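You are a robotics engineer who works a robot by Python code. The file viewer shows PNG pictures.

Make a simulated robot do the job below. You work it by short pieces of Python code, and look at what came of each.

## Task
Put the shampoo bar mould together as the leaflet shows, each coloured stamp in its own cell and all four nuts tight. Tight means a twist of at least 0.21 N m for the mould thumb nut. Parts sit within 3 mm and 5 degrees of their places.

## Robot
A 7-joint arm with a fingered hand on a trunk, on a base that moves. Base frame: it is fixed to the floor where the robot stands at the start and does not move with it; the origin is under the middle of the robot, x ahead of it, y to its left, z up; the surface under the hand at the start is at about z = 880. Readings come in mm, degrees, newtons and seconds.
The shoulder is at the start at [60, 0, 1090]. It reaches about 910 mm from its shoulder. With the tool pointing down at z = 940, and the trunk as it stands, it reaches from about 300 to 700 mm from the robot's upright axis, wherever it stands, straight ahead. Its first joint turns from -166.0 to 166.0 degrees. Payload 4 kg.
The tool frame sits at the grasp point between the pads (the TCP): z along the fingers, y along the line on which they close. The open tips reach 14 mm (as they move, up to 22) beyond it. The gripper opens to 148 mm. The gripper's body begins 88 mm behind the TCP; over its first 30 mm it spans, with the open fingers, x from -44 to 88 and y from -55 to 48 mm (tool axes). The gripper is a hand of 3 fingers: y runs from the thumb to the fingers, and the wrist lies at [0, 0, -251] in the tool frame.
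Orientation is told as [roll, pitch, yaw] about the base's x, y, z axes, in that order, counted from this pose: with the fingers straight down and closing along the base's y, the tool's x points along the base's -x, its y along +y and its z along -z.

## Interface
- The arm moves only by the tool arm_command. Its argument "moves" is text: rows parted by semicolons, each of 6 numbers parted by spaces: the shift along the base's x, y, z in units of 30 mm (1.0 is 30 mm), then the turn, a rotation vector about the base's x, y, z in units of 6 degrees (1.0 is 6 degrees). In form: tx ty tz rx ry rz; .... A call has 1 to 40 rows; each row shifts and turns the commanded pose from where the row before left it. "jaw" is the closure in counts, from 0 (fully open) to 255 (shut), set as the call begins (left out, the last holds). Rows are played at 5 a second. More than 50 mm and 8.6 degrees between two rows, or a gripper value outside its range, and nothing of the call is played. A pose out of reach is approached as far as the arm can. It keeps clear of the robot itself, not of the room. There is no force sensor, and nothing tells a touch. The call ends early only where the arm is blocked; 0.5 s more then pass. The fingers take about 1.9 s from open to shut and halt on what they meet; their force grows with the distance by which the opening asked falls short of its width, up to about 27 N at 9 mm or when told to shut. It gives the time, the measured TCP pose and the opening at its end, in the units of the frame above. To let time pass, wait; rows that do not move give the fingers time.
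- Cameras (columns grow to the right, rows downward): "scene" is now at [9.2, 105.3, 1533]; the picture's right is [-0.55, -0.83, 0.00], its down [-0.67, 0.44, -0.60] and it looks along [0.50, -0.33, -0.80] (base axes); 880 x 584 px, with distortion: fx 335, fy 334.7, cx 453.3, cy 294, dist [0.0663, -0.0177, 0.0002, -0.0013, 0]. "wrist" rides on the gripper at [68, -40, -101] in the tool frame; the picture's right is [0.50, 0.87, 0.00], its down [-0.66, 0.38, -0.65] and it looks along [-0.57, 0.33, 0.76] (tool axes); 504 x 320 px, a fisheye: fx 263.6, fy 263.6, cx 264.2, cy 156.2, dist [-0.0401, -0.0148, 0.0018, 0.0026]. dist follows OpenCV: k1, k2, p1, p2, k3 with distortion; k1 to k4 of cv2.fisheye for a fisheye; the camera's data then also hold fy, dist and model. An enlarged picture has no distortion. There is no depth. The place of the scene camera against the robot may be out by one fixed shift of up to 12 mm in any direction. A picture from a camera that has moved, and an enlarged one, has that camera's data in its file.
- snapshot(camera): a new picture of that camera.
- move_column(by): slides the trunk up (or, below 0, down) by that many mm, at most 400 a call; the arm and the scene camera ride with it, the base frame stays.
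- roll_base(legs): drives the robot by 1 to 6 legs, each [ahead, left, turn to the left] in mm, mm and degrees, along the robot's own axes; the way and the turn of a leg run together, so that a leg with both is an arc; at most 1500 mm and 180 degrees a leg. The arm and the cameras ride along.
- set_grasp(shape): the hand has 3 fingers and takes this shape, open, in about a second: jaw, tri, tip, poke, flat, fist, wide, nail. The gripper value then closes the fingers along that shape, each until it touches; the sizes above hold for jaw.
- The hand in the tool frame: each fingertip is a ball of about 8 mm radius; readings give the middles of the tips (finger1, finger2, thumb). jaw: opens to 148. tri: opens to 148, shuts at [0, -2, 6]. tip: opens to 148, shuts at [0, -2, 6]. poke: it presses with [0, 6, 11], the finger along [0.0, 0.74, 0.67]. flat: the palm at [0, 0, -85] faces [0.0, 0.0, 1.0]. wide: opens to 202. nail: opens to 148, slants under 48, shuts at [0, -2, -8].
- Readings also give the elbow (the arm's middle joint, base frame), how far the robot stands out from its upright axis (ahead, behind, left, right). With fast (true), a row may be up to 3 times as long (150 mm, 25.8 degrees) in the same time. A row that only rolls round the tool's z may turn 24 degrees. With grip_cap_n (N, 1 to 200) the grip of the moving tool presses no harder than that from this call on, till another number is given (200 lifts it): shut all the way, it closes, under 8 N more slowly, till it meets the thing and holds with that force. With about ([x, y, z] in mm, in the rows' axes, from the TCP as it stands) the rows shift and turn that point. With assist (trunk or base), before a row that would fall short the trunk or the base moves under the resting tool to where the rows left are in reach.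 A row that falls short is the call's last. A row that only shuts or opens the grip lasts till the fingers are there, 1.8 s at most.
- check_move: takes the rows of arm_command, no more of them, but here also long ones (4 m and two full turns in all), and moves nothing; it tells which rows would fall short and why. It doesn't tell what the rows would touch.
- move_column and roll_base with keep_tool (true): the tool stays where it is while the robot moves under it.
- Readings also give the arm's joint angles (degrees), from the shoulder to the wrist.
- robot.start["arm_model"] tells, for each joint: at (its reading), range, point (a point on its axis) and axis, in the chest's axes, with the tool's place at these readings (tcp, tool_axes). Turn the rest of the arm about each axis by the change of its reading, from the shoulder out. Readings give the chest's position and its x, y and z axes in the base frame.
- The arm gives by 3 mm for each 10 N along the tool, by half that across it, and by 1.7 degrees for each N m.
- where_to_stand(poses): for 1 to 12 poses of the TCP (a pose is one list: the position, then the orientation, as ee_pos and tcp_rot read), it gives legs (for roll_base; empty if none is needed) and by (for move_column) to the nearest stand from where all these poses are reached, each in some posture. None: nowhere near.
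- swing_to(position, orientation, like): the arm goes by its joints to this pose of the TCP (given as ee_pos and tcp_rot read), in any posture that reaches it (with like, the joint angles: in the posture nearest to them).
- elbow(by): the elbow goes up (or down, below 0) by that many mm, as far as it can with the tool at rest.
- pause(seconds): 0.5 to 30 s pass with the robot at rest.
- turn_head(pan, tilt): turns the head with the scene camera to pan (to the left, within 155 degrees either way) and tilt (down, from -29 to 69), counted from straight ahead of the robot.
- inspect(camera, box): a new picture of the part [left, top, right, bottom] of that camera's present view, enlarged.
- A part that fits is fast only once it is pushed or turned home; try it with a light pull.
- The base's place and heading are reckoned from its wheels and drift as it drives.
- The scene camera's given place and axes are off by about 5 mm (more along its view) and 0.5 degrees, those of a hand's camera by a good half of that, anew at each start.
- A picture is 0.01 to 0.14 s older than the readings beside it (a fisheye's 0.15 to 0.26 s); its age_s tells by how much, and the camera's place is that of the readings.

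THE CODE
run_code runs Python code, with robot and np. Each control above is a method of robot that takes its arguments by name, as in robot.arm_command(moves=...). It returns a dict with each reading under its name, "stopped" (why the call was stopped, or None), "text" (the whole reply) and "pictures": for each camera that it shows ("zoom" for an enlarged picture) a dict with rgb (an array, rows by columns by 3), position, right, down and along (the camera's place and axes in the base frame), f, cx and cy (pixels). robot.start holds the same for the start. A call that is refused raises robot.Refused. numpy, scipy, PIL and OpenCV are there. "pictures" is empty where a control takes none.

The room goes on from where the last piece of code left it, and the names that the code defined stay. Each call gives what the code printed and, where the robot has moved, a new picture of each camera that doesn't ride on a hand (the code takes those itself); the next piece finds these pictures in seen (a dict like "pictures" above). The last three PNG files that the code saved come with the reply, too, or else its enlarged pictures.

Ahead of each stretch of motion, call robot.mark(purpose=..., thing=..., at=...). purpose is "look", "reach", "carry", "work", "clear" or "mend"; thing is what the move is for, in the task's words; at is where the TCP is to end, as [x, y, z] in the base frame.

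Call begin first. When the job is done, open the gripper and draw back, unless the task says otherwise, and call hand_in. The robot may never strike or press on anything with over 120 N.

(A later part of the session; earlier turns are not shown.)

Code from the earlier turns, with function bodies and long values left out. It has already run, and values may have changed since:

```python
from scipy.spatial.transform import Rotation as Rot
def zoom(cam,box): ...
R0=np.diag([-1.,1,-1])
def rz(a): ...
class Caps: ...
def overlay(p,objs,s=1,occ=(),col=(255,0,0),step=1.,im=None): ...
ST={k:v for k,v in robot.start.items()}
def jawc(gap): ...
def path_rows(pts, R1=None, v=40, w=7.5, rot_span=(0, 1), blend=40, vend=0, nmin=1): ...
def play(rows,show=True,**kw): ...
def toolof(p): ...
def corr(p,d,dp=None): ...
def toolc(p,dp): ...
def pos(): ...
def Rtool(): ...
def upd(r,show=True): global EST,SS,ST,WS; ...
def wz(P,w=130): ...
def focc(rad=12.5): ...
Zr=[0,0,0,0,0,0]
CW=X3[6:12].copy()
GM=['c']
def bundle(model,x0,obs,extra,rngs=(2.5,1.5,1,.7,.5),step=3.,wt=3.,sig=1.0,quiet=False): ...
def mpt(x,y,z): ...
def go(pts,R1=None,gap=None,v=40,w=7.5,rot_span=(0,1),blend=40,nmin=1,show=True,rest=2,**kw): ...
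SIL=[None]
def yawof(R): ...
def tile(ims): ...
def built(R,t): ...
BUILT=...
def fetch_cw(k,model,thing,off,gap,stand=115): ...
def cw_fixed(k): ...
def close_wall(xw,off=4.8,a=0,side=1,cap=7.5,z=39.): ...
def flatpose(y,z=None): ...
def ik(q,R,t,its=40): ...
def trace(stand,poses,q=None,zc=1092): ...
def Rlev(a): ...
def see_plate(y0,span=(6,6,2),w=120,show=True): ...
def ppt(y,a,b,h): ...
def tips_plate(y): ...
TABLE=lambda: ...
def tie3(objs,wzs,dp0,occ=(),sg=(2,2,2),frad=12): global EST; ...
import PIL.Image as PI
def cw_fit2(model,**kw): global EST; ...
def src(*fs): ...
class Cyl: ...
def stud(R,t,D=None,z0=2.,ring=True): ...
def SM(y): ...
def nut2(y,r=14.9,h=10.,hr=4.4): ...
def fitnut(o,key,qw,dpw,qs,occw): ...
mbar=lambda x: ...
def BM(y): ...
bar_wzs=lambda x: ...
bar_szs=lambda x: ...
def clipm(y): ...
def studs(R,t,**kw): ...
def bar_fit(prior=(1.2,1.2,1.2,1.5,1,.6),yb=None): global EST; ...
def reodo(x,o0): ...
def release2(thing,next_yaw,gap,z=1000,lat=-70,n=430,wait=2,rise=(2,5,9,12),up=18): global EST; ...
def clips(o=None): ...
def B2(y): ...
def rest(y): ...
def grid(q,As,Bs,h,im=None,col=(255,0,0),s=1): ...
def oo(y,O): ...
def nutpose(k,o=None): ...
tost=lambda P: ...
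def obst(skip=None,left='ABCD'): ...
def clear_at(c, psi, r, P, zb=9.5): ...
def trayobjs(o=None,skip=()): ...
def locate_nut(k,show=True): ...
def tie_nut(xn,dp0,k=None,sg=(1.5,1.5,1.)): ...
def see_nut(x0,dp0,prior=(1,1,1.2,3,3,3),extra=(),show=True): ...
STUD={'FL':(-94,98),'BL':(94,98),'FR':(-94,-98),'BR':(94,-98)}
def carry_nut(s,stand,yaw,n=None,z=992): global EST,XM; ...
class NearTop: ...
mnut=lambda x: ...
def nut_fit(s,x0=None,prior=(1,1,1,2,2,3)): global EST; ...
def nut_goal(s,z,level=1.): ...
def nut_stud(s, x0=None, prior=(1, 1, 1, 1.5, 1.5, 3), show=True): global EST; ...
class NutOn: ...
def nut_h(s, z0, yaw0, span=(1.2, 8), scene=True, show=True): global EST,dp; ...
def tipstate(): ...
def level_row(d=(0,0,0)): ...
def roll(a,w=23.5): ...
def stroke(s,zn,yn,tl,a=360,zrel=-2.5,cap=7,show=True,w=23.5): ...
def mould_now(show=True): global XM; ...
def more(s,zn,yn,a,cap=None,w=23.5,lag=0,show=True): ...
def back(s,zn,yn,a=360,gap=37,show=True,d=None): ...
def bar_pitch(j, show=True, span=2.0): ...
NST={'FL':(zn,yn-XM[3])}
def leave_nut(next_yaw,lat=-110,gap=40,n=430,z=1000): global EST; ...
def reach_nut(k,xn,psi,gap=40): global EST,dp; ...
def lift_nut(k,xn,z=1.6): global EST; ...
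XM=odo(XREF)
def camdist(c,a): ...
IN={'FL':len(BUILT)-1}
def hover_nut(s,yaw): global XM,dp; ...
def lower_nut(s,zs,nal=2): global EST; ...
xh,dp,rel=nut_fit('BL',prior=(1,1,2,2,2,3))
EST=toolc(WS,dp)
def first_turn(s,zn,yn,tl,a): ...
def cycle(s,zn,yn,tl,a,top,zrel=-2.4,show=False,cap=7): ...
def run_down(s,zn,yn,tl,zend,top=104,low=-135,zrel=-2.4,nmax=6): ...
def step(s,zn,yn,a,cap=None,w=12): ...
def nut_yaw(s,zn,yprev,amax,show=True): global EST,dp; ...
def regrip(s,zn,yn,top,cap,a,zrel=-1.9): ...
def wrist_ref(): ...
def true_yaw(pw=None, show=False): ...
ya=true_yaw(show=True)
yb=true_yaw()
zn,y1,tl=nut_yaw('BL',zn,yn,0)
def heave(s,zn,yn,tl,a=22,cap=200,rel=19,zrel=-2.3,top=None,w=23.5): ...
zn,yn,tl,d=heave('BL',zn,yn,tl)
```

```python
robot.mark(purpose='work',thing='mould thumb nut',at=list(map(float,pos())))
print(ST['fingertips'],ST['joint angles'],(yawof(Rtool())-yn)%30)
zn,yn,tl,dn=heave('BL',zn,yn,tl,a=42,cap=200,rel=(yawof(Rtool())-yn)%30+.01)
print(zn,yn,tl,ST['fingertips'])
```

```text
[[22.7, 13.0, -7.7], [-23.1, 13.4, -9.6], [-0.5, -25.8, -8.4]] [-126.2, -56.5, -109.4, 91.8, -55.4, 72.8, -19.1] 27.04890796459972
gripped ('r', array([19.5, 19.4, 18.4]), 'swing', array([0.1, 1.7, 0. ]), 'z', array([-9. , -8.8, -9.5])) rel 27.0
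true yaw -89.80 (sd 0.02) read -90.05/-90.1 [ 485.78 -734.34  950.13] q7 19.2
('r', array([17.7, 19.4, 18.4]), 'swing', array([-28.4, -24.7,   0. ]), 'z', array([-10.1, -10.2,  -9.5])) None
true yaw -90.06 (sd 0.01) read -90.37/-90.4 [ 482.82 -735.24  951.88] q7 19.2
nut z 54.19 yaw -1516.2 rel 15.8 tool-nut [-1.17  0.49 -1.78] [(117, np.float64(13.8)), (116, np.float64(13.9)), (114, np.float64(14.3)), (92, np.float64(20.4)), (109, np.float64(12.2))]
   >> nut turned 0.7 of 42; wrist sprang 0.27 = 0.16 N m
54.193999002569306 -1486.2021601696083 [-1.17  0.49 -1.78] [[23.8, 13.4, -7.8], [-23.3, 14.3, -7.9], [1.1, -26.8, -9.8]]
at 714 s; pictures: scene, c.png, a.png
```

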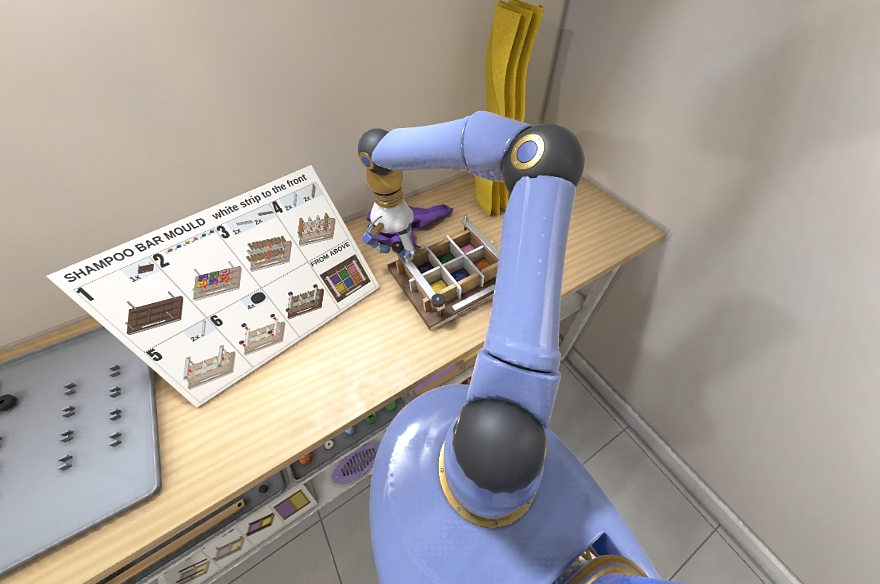

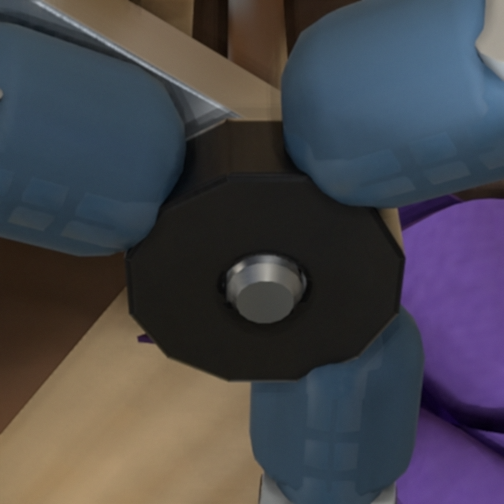

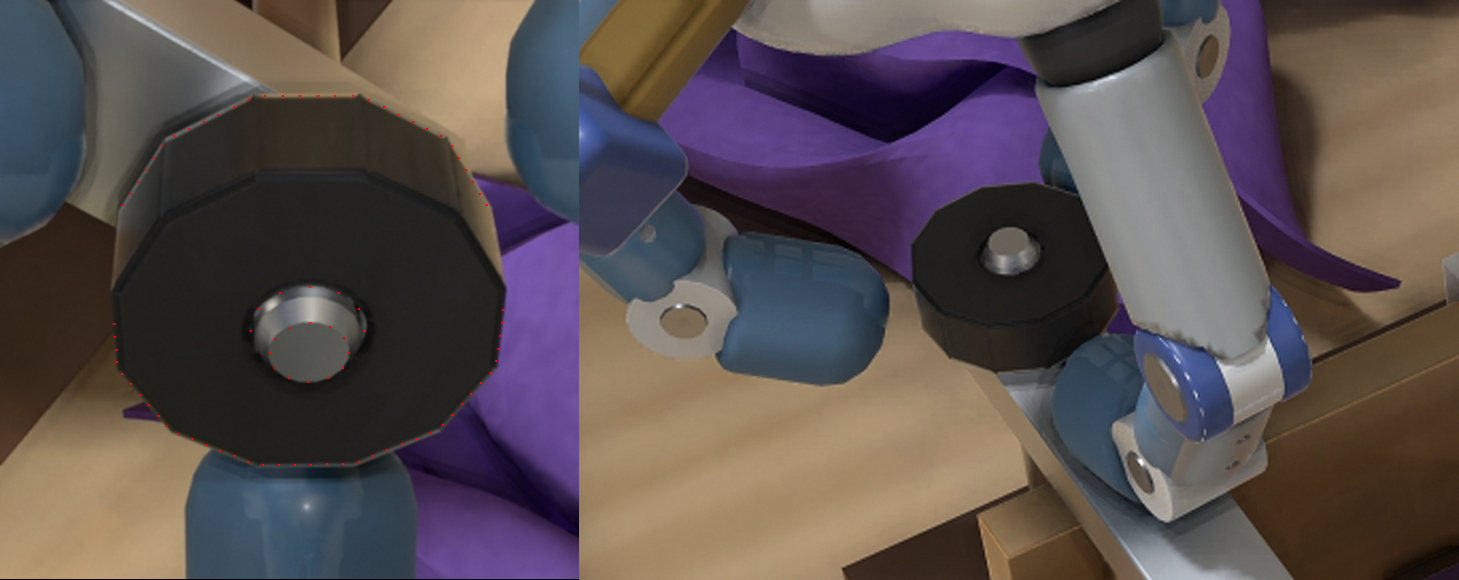

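```python
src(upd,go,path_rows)
y=mould_now(show=False)
NST['BL']=(zn,yn)
print(NST, IN, len(BUILT), BUILT[IN['FL']][1])
```

```text
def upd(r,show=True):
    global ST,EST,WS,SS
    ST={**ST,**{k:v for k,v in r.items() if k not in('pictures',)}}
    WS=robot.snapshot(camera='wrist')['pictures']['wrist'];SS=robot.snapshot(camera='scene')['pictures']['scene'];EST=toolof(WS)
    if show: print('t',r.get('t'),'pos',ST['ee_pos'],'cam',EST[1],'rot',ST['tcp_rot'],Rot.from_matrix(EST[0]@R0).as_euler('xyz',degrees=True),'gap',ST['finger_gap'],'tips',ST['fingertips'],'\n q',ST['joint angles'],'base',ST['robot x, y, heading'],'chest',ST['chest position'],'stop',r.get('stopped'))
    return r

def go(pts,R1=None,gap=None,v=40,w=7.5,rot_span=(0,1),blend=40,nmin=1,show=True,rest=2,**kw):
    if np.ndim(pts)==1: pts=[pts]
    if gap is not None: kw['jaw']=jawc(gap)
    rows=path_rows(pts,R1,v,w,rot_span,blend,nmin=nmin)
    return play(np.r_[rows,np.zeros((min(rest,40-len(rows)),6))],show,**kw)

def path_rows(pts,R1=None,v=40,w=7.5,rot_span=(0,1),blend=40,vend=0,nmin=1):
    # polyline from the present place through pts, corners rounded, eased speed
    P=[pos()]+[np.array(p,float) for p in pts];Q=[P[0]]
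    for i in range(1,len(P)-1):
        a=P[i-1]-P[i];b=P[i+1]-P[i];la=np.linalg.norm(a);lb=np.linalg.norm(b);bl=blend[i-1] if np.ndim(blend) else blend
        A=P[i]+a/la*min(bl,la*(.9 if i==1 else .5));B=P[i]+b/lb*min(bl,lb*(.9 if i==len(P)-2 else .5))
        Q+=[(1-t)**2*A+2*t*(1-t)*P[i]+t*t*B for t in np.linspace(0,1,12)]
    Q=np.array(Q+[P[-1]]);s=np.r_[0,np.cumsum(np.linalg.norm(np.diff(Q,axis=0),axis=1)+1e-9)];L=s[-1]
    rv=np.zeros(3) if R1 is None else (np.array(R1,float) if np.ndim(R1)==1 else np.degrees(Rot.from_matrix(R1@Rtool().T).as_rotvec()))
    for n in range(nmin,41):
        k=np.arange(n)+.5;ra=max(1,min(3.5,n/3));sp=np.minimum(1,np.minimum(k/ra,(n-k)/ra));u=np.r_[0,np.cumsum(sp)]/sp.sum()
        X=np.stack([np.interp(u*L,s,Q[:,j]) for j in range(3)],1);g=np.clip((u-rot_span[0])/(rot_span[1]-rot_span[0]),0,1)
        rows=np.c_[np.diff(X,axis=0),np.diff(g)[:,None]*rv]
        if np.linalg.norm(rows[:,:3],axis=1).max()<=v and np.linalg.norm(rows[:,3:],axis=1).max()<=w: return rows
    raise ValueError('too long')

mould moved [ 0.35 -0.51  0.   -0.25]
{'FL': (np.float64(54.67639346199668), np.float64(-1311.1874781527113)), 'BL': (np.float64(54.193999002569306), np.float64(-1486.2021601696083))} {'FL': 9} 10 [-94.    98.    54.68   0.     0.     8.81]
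at 714 s; pictures: 1983_zoom.png, 1984_zoom.png
```

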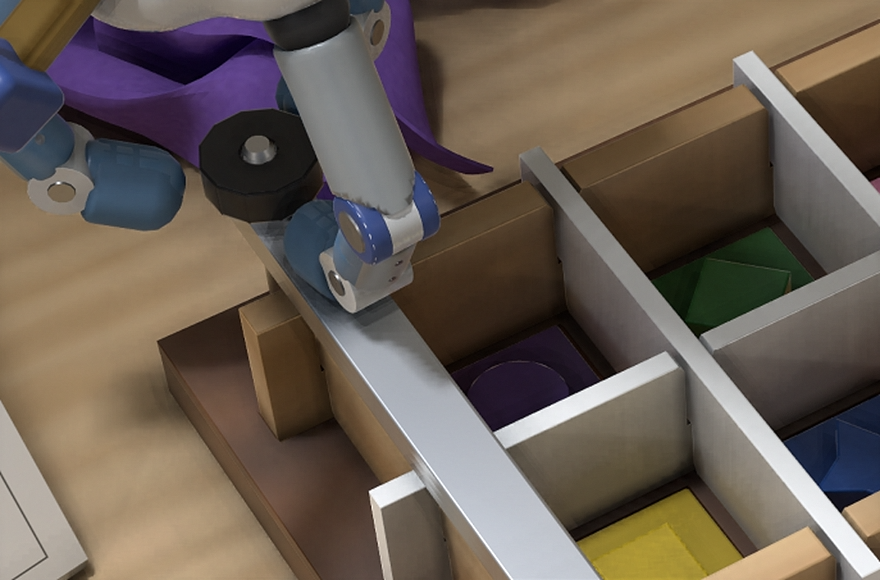

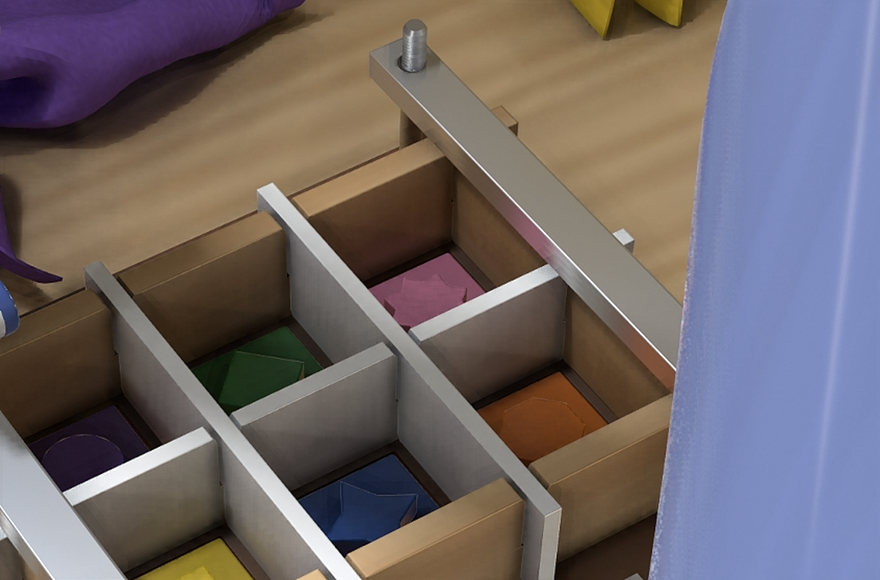

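```python
LOG=[];_upd0=upd
def upd(r,show=True):
    LOG.append({k:v for k,v in r.items() if k not in('pictures','text')});return _upd0(r,show)
def state(tag=''):
    R,t=toolof(WS);print(tag,'t',ST['t'],'pos',t.round(2),'rot',Rot.from_matrix(R@R0).as_euler('xyz',degrees=True).round(2),'q',ST['joint angles'],'tips',ST['fingertips'])
BUILT.append((mnut,np.array([94,98,zn,0,0,(yn-XM[3])%30])));IN['BL']=len(BUILT)-1;NST['BL']=(zn,yn-XM[3])
def cross_to(s,z,yaw,up=27):
    global EST
    EST=toolc(WS,dp);p0=pos();t=mpt(*STUD[s],z+15);robot.mark(purpose='reach',thing='mould thumb nut',at=list(map(float,mpt(*STUD[s],z-2.3))))
    a=yaw-yawof(Rtool());EST=(EST[0],p0+[0,0,17])
    rows=[[0,0,d,0,0,0] for d in (2,6,9)]+list(path_rows([p0+[0,0,up+10],np.r_[t[:2],p0[2]+up+10],t],[0,0,a],v=26,w=8.3,blend=18))
    play(rows+[Zr,Zr],jaw=jawc(38),show=False);state()
s='FL';zn,yn=NST['FL'];yn+=XM[3]
cross_to(s,zn,yn+15+30*np.round((-75-yn-15)/30))
zn,yn,tl=nut_h(s,zn,yn,span=(.3,3));print(zn,yn,tl)
```

```text
t 717.5 pos [ 298.38 -717.67  968.26] rot [ -0.03   0.19 -71.53] q [-91.0, -37.4, -91.4, 130.4, -45.3, 58.2, 4.6] tips [[23.8, 13.4, -7.8], [-22.8, 12.5, -7.4], [1.1, -26.8, -9.8]]
[(174, 0.03), (30, 0.07)]
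nut z 54.95 (sd 0.16) yaw -1316.8  tool-nut [ 1.66  0.83 14.67] tool yaw -71.55 rel 15.3 hand [-0.28  0.25  0.86] shift [-0.07 -0.23]
54.95318255289064 -1316.808502066525 [ 1.66  0.83 14.67]
at 718 s; pictures: scene, a.png
```

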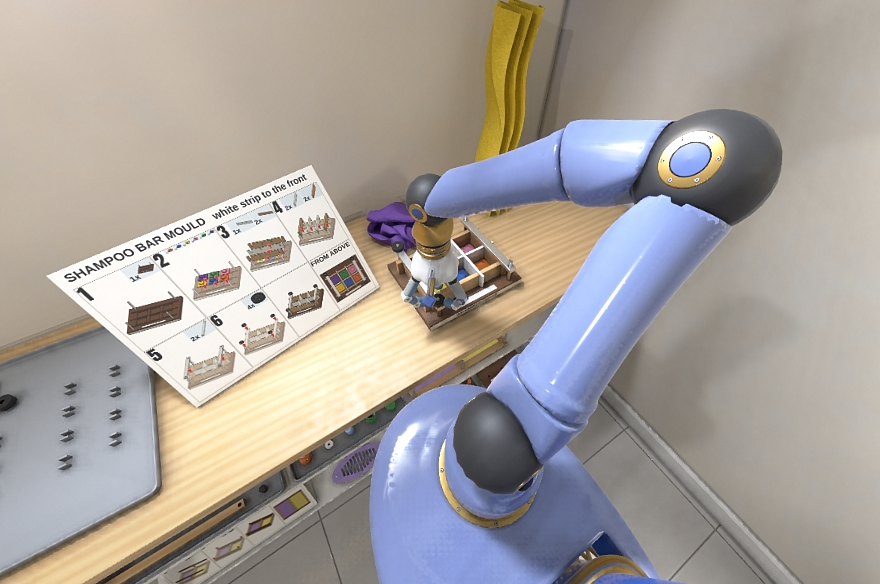

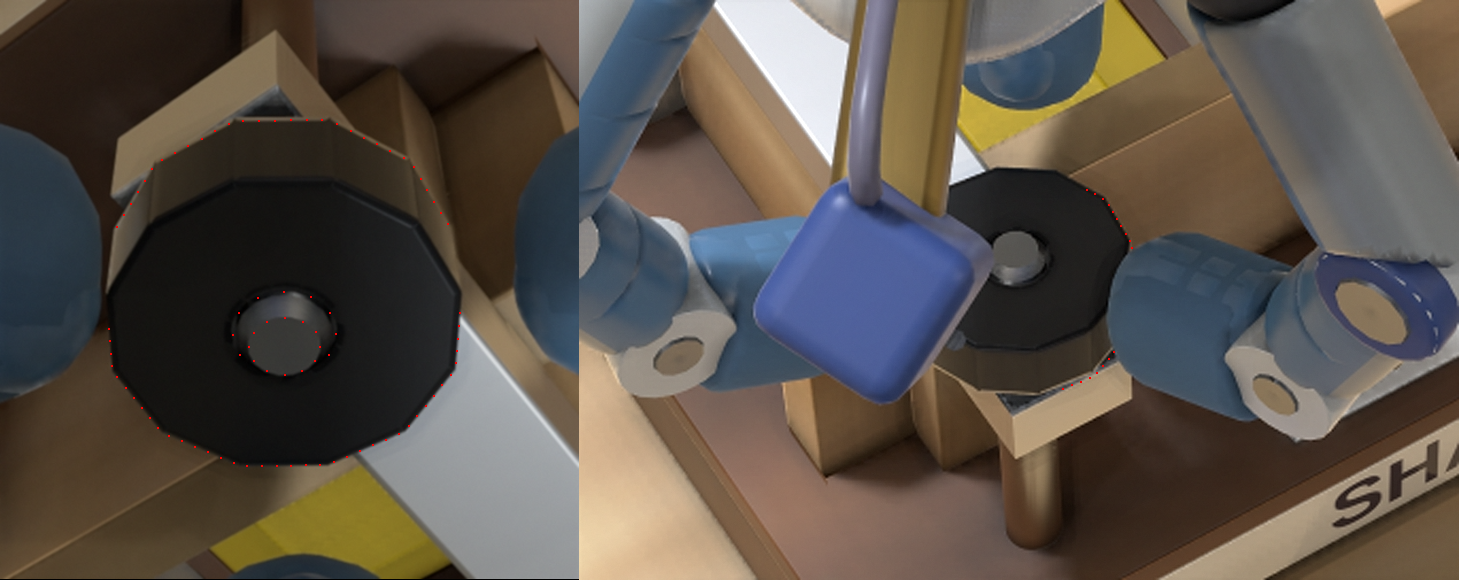

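```python
zn=54.7
play([np.r_[-tl[:2]*.6,-4,0,0,0],np.r_[-tl[:2]*.4,-7,0,0,0],[0,0,-4.3,0,0,0],[0,0,-1.4,0,0,0],Zr,Zr],show=False);state()
zn,yn,tl=nut_h(s,zn,yn,span=(.3,3))
```

```text
t 718.8 pos [ 297.04 -719.08  952.49] rot [ -0.01   0.17 -71.62] q [-92.8, -37.8, -94.7, 131.8, -47.5, 55.7, 5.9] tips [[23.8, 13.4, -7.8], [-22.8, 12.5, -7.4], [1.1, -26.8, -9.8]]
[(174, 0.05), (37, 0.07)]
nut z 55.10 (sd 0.15) yaw -1316.9  tool-nut [-0.75  0.14 -1.94] tool yaw -71.63 rel 15.2 hand [-0.94  0.92  0.16] shift [ 0.34 -0.28]
at 719 s; pictures: scene, a.png
```

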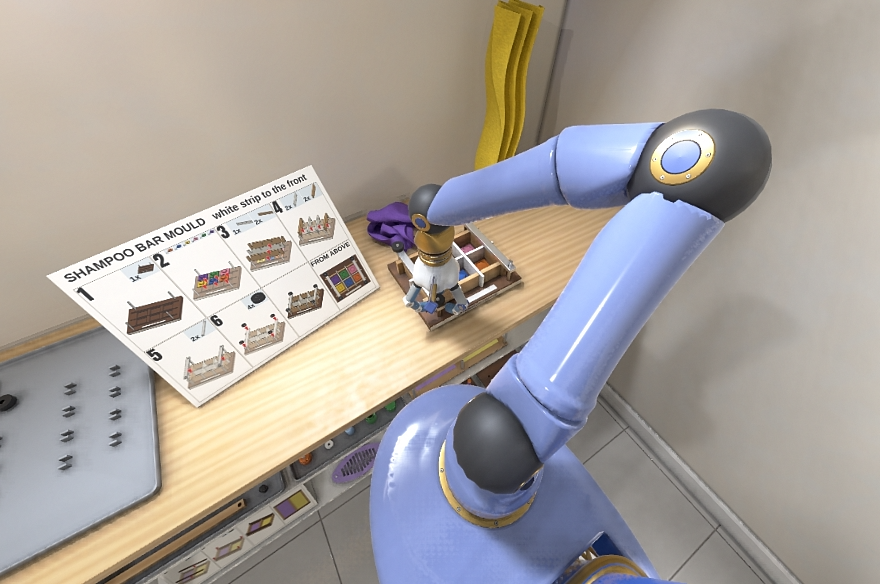

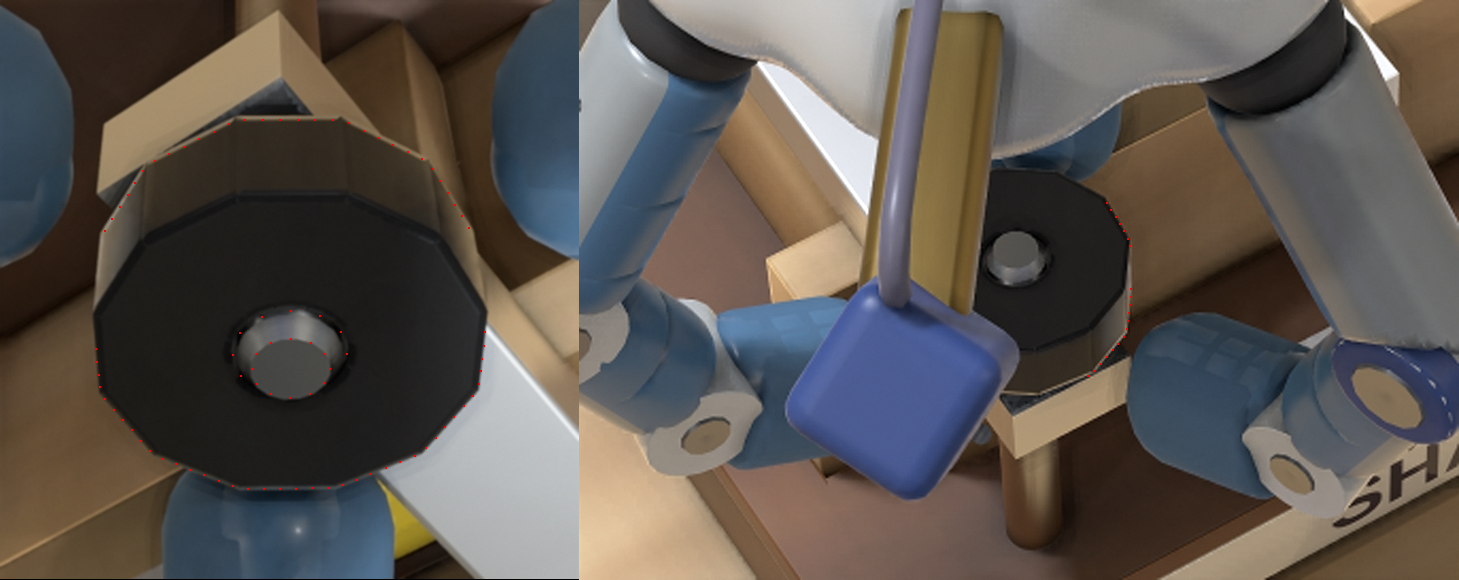

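```python
robot.mark(purpose='work',thing='mould thumb nut',at=list(map(float,pos())))
play([Zr,Zr,Zr],jaw=255,grip_cap_n=200,show=False);state('gripped');print(tipstate())
zn,yn,tl,d=step(s,zn,yn,24);state('24')
```

```text
gripped t 720.0 pos [ 298.06 -719.05  953.52] rot [  0.11   0.05 -71.56] q [-92.9, -37.9, -94.9, 131.8, -47.6, 55.6, 5.9] tips [[17.2, 8.3, -9.4], [-17.4, 8.6, -8.6], [-0.3, -19.0, -9.1]]
('r', array([19.1, 19.4, 19. ]), 'swing', array([-4.2,  3.7, -0.9]), 'z', array([-9.4, -8.6, -9.1]))
nut z 54.74 yaw -1337.8 rel 12.3 tool-nut [-0.66  0.21 -2.13] [(96, np.float64(12.2)), (96, np.float64(12.2)), (96, np.float64(12.2)), (91, np.float64(13.2)), (67, np.float64(2.6))]
   >> hand 23.89/23.8 nut 20.9 ('r', array([19.9, 19. , 18.9]), 'swing', array([-3.2, -2.5, -1.5]), 'z', array([-8.7, -8.1, -8.9])) 23.9 None
24 t 720.9 pos [ 296.81 -718.98  951.78] rot [ -0.1    0.13 -95.43] q [-93.8, -32.3, -98.4, 131.9, -42.4, 51.5, 24.7] tips [[17.8, 9.0, -8.7], [-16.0, 10.2, -8.1], [-0.5, -18.9, -8.9]]
at 721 s; pictures: scene, a.png
```

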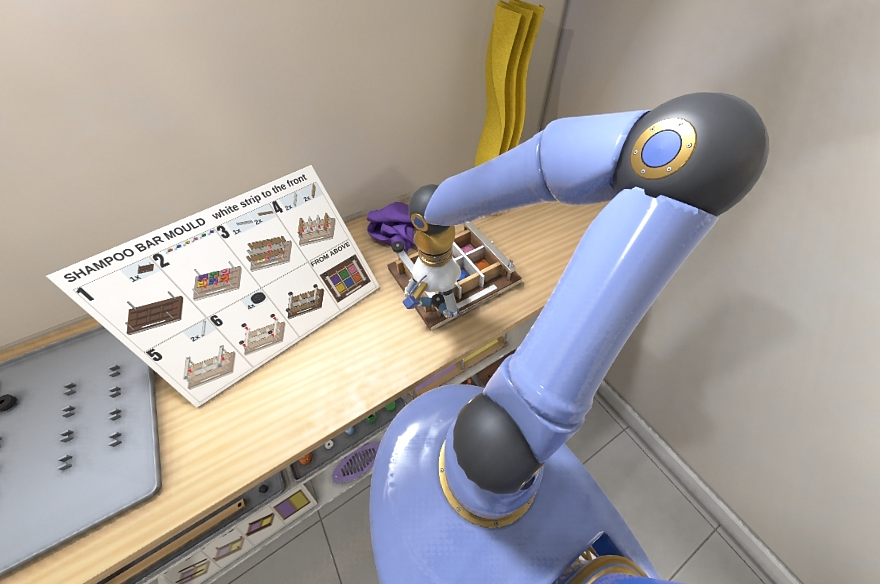

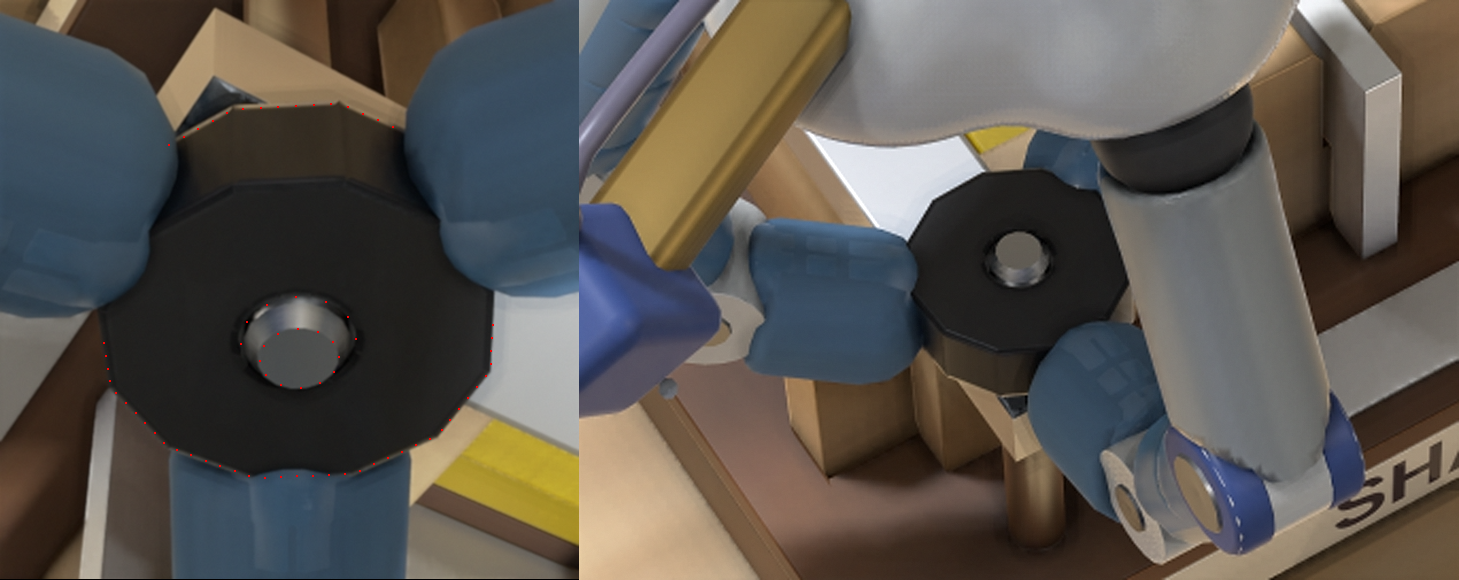

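```python
def turn(s,zn,yn,a,w=20,lagmax=24):
    y0=yawof(Rtool());play(roll(-a,w)+[Zr,Zr],show=False)
    z,y,tl=nut_yaw(s,zn-1.25*a/360,yn-a+lagmax/2,0);lag=(y-(yn-a)+4)%30-4
    print('   >> hand %.2f of %.1f, nut lags %.1f more'%((y0-yawof(Rtool()))%360,a,lag),tipstate(),ST['stopped']);state()
    return z,yn-a+lag,tl
zn,yn,tl=turn(s,zn,yn,60)
```

```text
nut z 54.44 yaw -1396.6 rel 11.2 tool-nut [-0.09  0.37 -2.18] [(92, np.float64(13.1)), (96, np.float64(13.4)), (94, np.float64(14.3)), (69, np.float64(25.0)), (91, np.float64(13.0))]
   >> hand 59.91 of 60.0, nut lags 1.2 more ('r', array([19.9, 19. , 18.9]), 'swing', array([-3.2, -2.5, -1.5]), 'z', array([-8.7, -8.1, -8.9])) None
 t 722.9 pos [ 297.97 -718.53  951.31] rot [   0.36    0.12 -155.34] q [-101.2, -19.7, -111.1, 132.2, -27.4, 43.6, 70.5] tips [[17.8, 9.0, -8.7], [-16.0, 10.2, -8.1], [-0.5, -18.9, -8.9]]
at 723 s; pictures: scene, a.png
```

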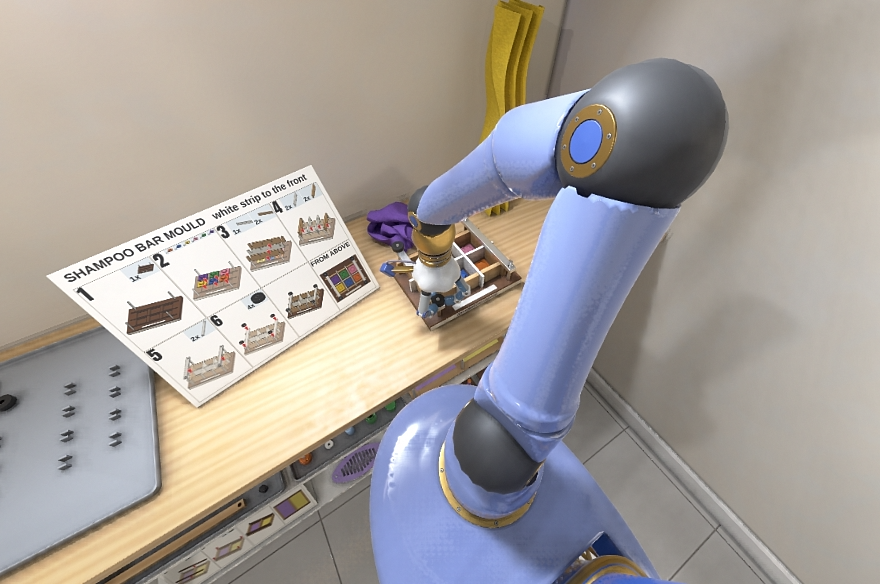

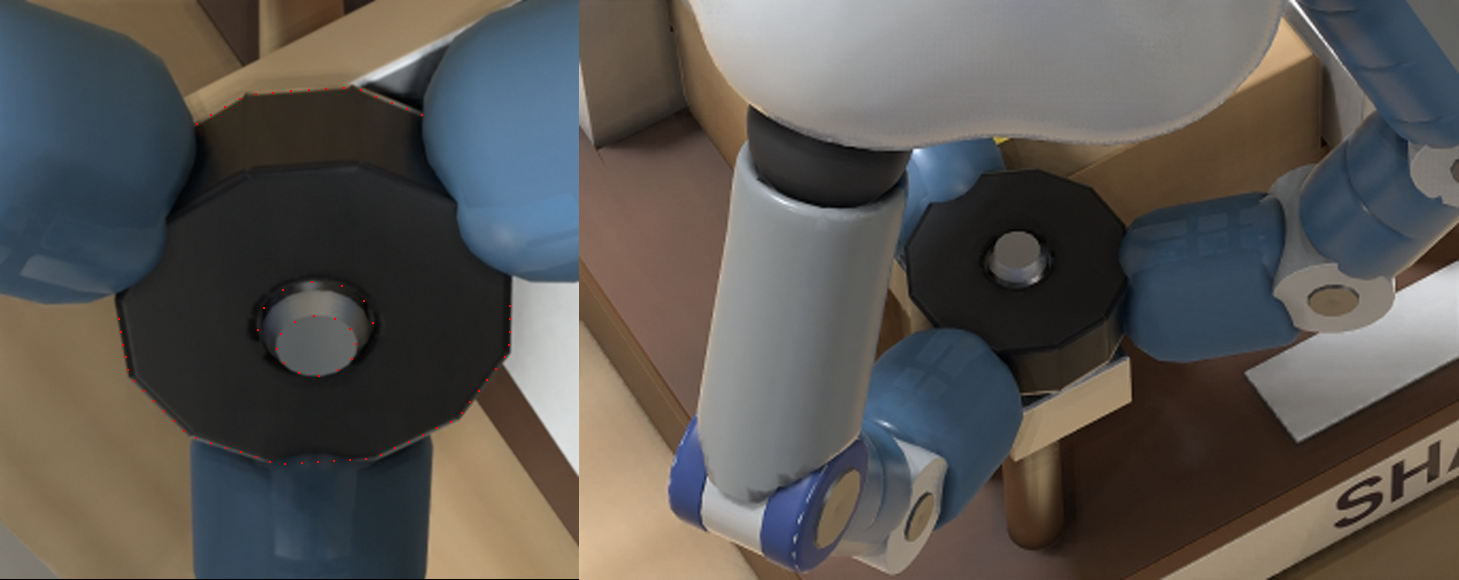

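```python
zn,yn,tl=turn(s,zn,yn,45)
```

```text
nut z 54.21 yaw -1438.9 rel 8.5 tool-nut [-0.69 -0.1  -2.32] [(104, np.float64(1.1)), (103, np.float64(1.2)), (103, np.float64(1.2)), (80, np.float64(5.9)), (81, np.float64(26.9))]
   >> hand 45.05 of 45.0, nut lags 2.7 more ('r', array([19.7, 19. , 18.6]), 'swing', array([-5.1, -2.5,  0.9]), 'z', array([-9.1, -8.1, -9.2])) None
 t 724.1 pos [ 297.12 -718.63  951.89] rot [  0.16  -0.07 159.62] q [-109.1, -15.3, -121.2, 131.9, -19.9, 41.9, 108.3] tips [[17.9, 8.3, -9.1], [-16.0, 10.2, -8.1], [0.3, -18.6, -9.2]]
at 724 s; pictures: scene, a.png
```

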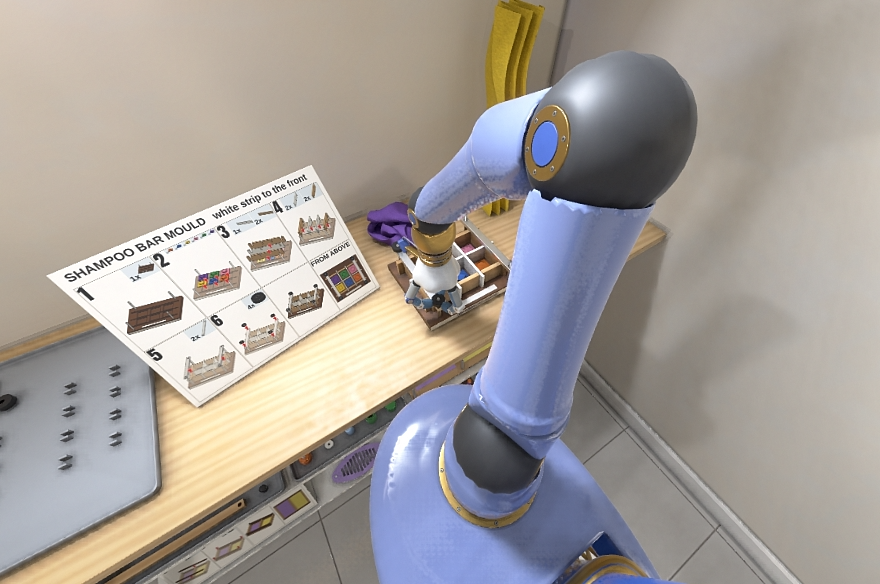

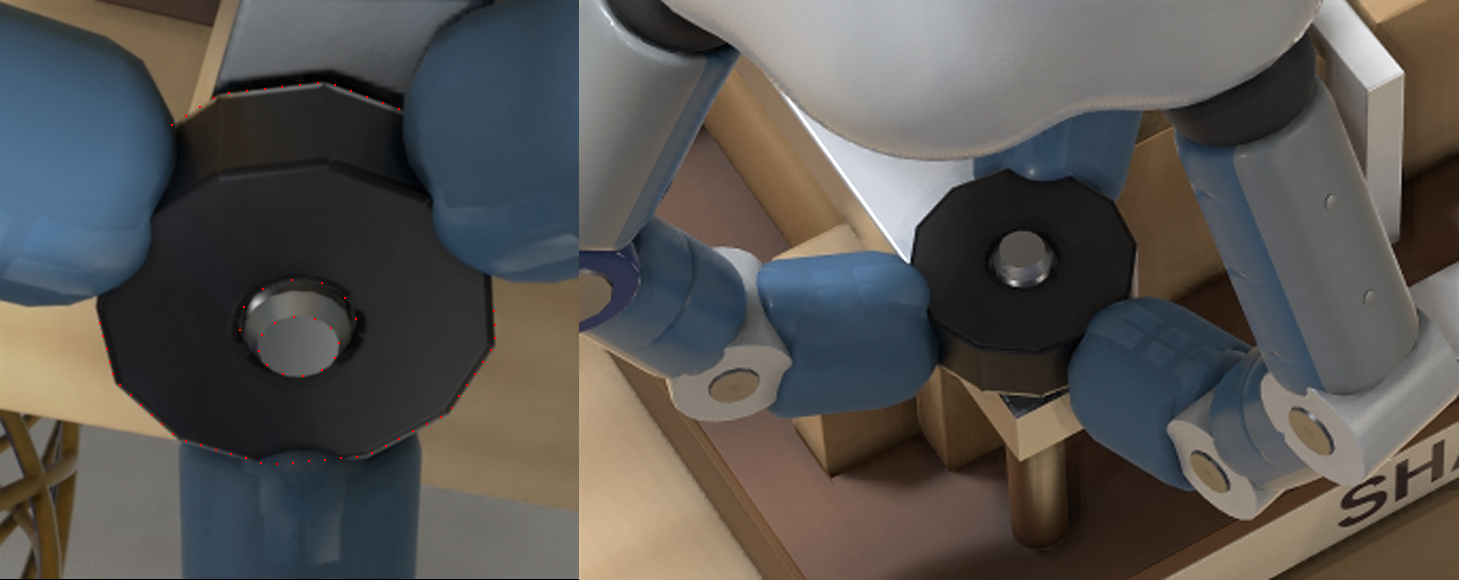

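```python
zn,yn,tl=turn(s,zn,yn,12,w=12,lagmax=12)
```

```text
nut z 54.16 yaw -1448.5 rel 6.2 tool-nut [-0.85  0.1  -2.2 ] [(92, np.float64(18.8)), (111, np.float64(21.5)), (111, np.float64(21.5)), (111, np.float64(21.5)), (74, np.float64(30.0))]
   >> hand 11.89 of 12.0, nut lags 2.4 more ('r', array([19.7, 19. , 18.6]), 'swing', array([-5.1, -2.5,  0.9]), 'z', array([-9.1, -8.1, -9.2])) None
 t 724.8 pos [ 297.46 -718.7   952.27] rot [  0.12  -0.07 147.73] q [-110.9, -14.4, -123.4, 132.0, -18.4, 41.5, 118.7] tips [[17.9, 8.3, -9.1], [-16.0, 10.2, -8.1], [0.3, -18.6, -9.2]]
at 725 s; pictures: scene, a.png
```

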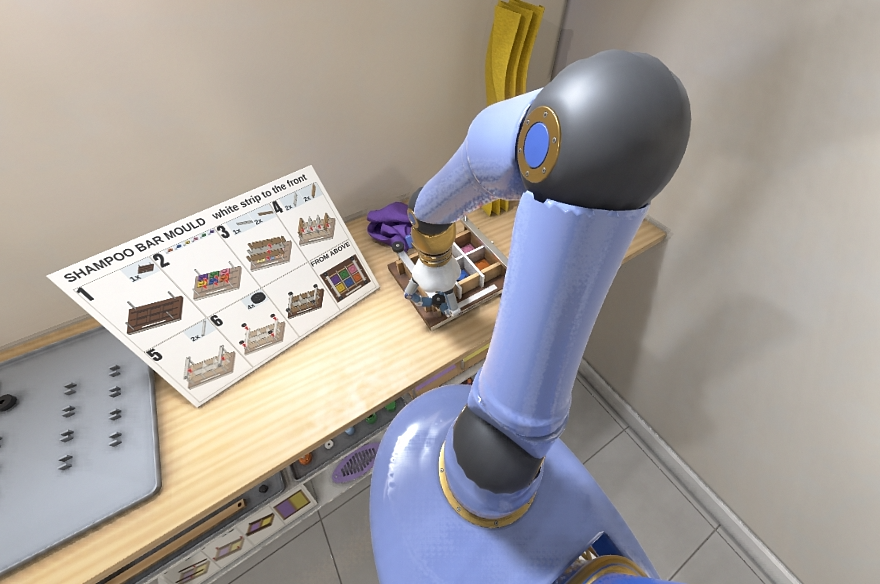

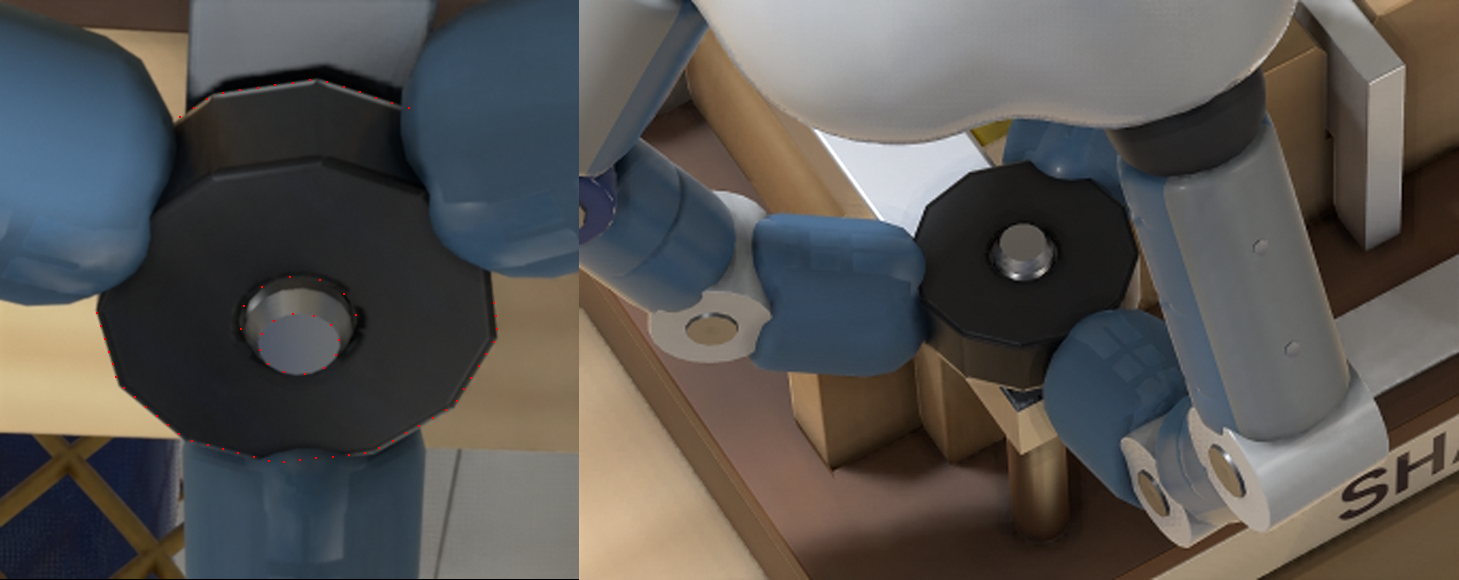

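```python
zn,yn,tl=turn(s,zn,yn,12,w=12,lagmax=12);y=mould_now(show=False);PI.fromarray(wz(mpt(*STUD[s],60),110)['rgb']).save('c.png')
```

```text
nut z 54.11 yaw -1459.5 rel 5.4 tool-nut [-0.82  0.29 -2.39] [(108, np.float64(10.5)), (108, np.float64(10.5)), (108, np.float64(10.6)), (108, np.float64(10.5)), (71, np.float64(22.5))]
   >> hand 11.80 of 12.0, nut lags 1.0 more ('r', array([19.7, 19. , 18.6]), 'swing', array([-5.1, -2.5,  0.9]), 'z', array([-9.1, -8.1, -9.2])) None
 t 725.5 pos [ 296.31 -719.42  951.67] rot [  0.19  -0.03 135.93] q [-112.7, -13.8, -125.6, 131.9, -17.2, 41.3, 129.3] tips [[17.9, 8.3, -9.1], [-16.0, 10.2, -8.1], [0.3, -18.6, -9.2]]
mould moved [-0.16 -0.62  0.   -0.08]
at 726 s; pictures: scene, a.png, c.png
```

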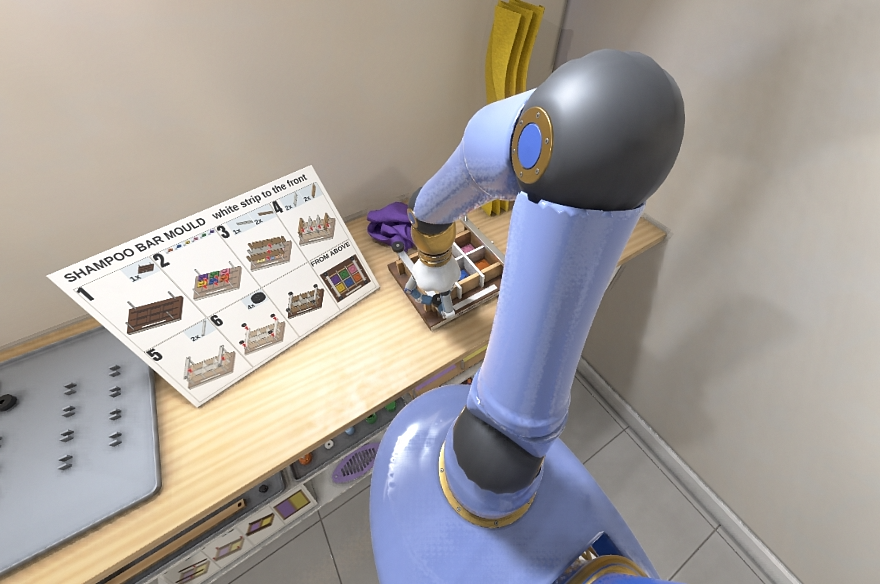

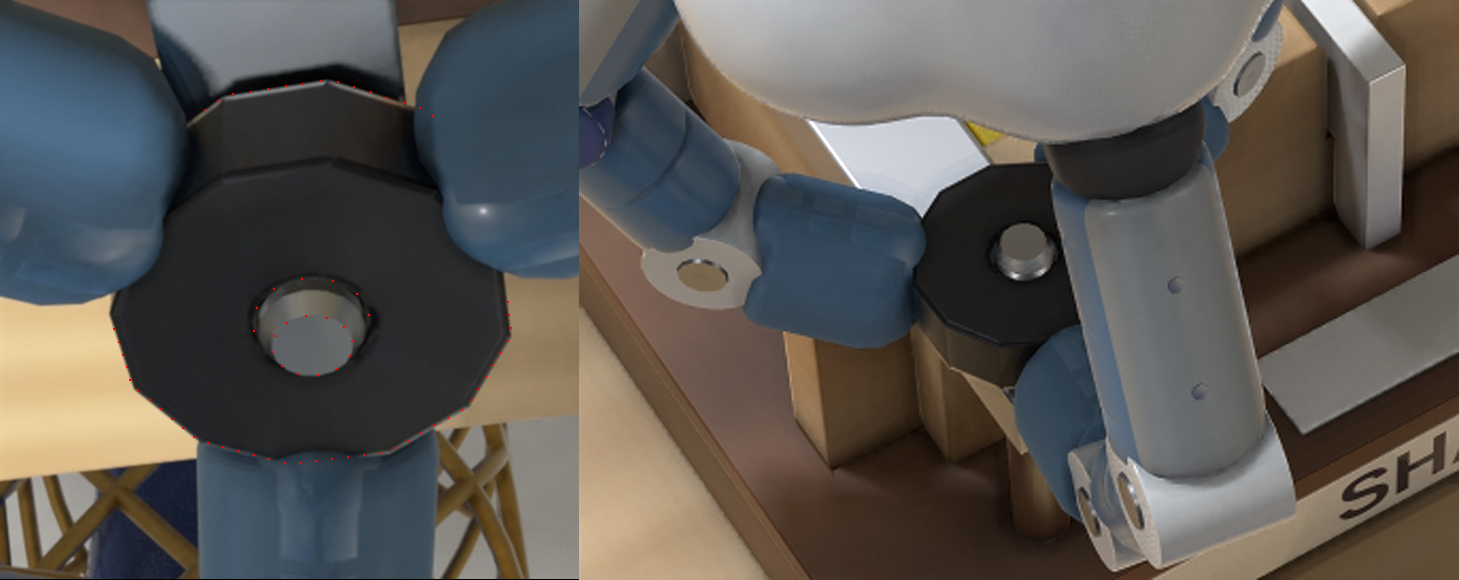

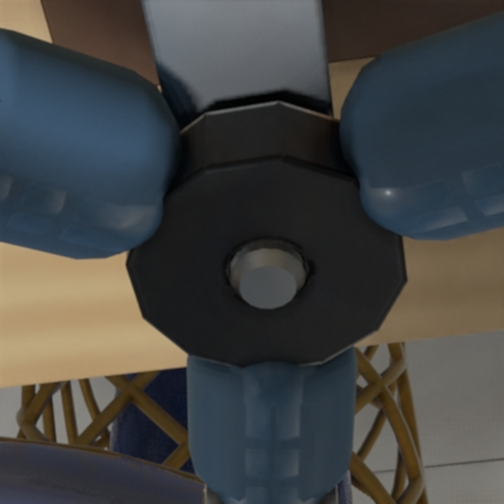

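```python
zn,yn,tl=turn(s,zn,yn,14,w=12,lagmax=14);PI.fromarray(wz(mpt(*STUD[s],60),110)['rgb']).save('c.png')
```

```text
nut z 54.12 yaw -1471.7 rel 3.8 tool-nut [-0.36  0.31 -2.24] [(100, np.float64(27.9)), (103, np.float64(28.3)), (103, np.float64(28.3)), (84, np.float64(1.2)), (67, np.float64(13.0))]
   >> hand 13.79 of 14.0, nut lags 1.8 more ('r', array([19.7, 19. , 18.6]), 'swing', array([-5.1, -2.5,  0.9]), 'z', array([-9.1, -8.1, -9.2])) None
 t 726.4 pos [ 297.31 -717.95  952.55] rot [  0.12   0.02 122.14] q [-114.8, -13.4, -128.0, 131.9, -16.3, 41.0, 142.1] tips [[17.9, 8.3, -9.1], [-16.0, 10.2, -8.1], [0.3, -18.6, -9.2]]
at 726 s; pictures: scene, a.png, c.png
```

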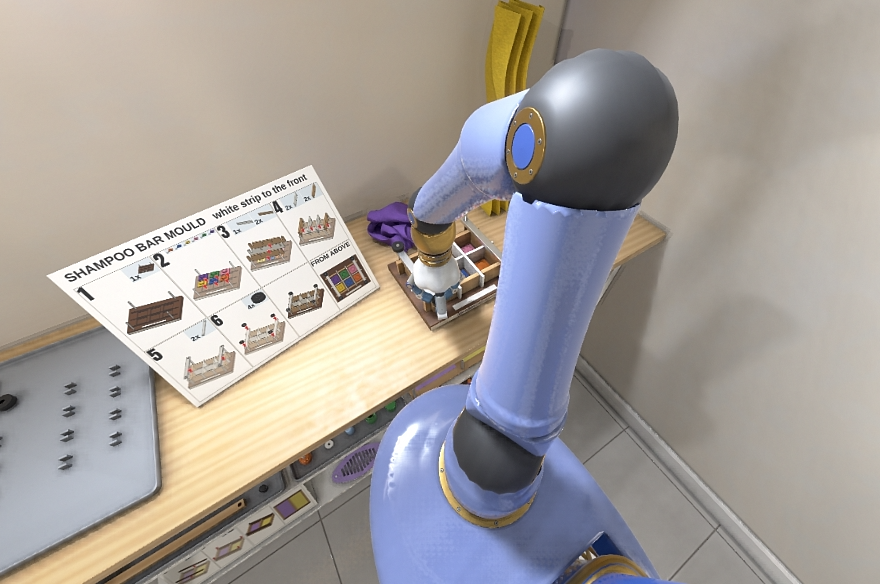

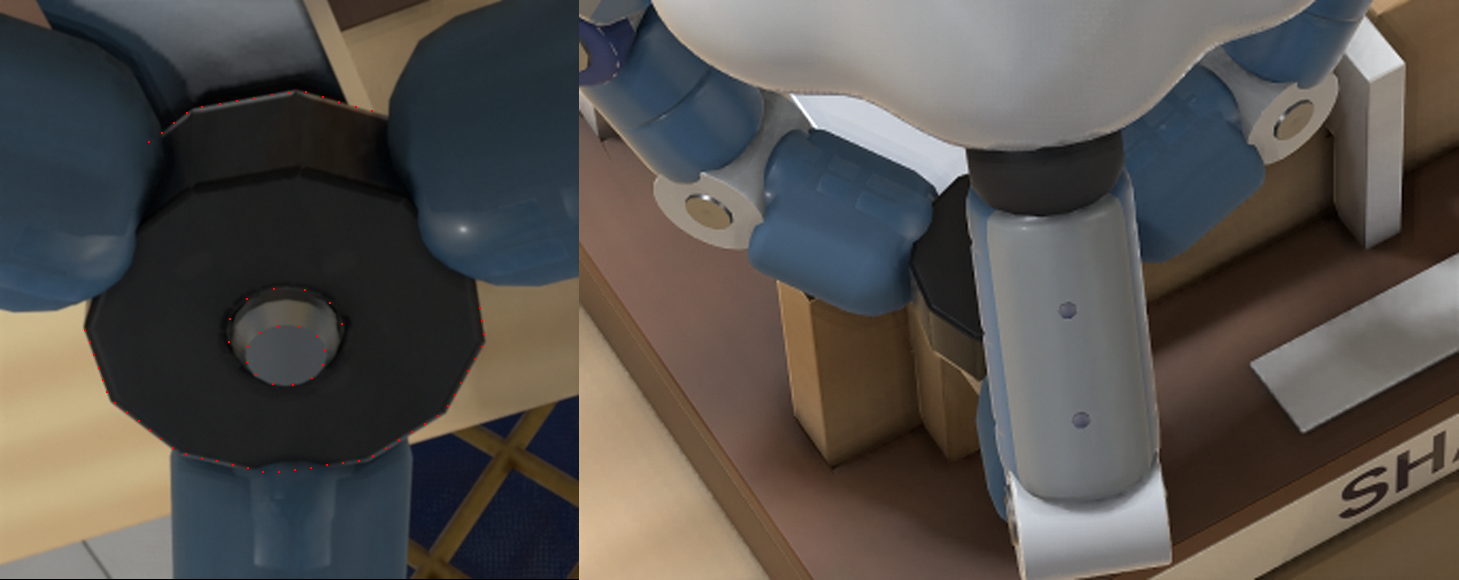

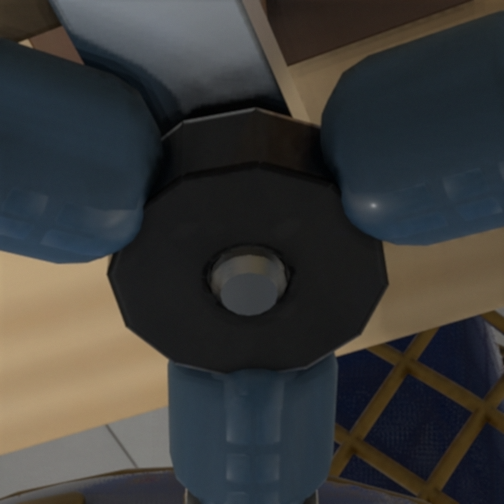

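```python
zn,yn,tl=turn(s,zn,yn,18,w=12,lagmax=18);PI.fromarray(wz(mpt(*STUD[s],60),110)['rgb']).save('c.png')
```

```text
nut z 54.10 yaw -1477.3 rel 21.3 tool-nut [-0.08 -1.71 -2.2 ] [(90, np.float64(21.4)), (93, np.float64(22.6)), (93, np.float64(22.7)), (93, np.float64(22.7)), (91, np.float64(23.8))]
   >> hand 18.16 of 18.0, nut lags 12.4 more ('r', array([17.1, 20.8, 18.4]), 'swing', array([-13.7, -10.7,   2.5]), 'z', array([-9.4, -9.5, -9.6])) None
 t 727.3 pos [ 297.66 -719.85  951.8 ] rot [ -0.01  -0.01 103.98] q [-117.1, -12.6, -130.7, 131.8, -14.8, 40.8, 158.7] tips [[16.4, 4.8, -9.4], [-15.8, 13.6, -9.5], [0.8, -18.4, -9.6]]
at 727 s; pictures: scene, a.png, c.png
```

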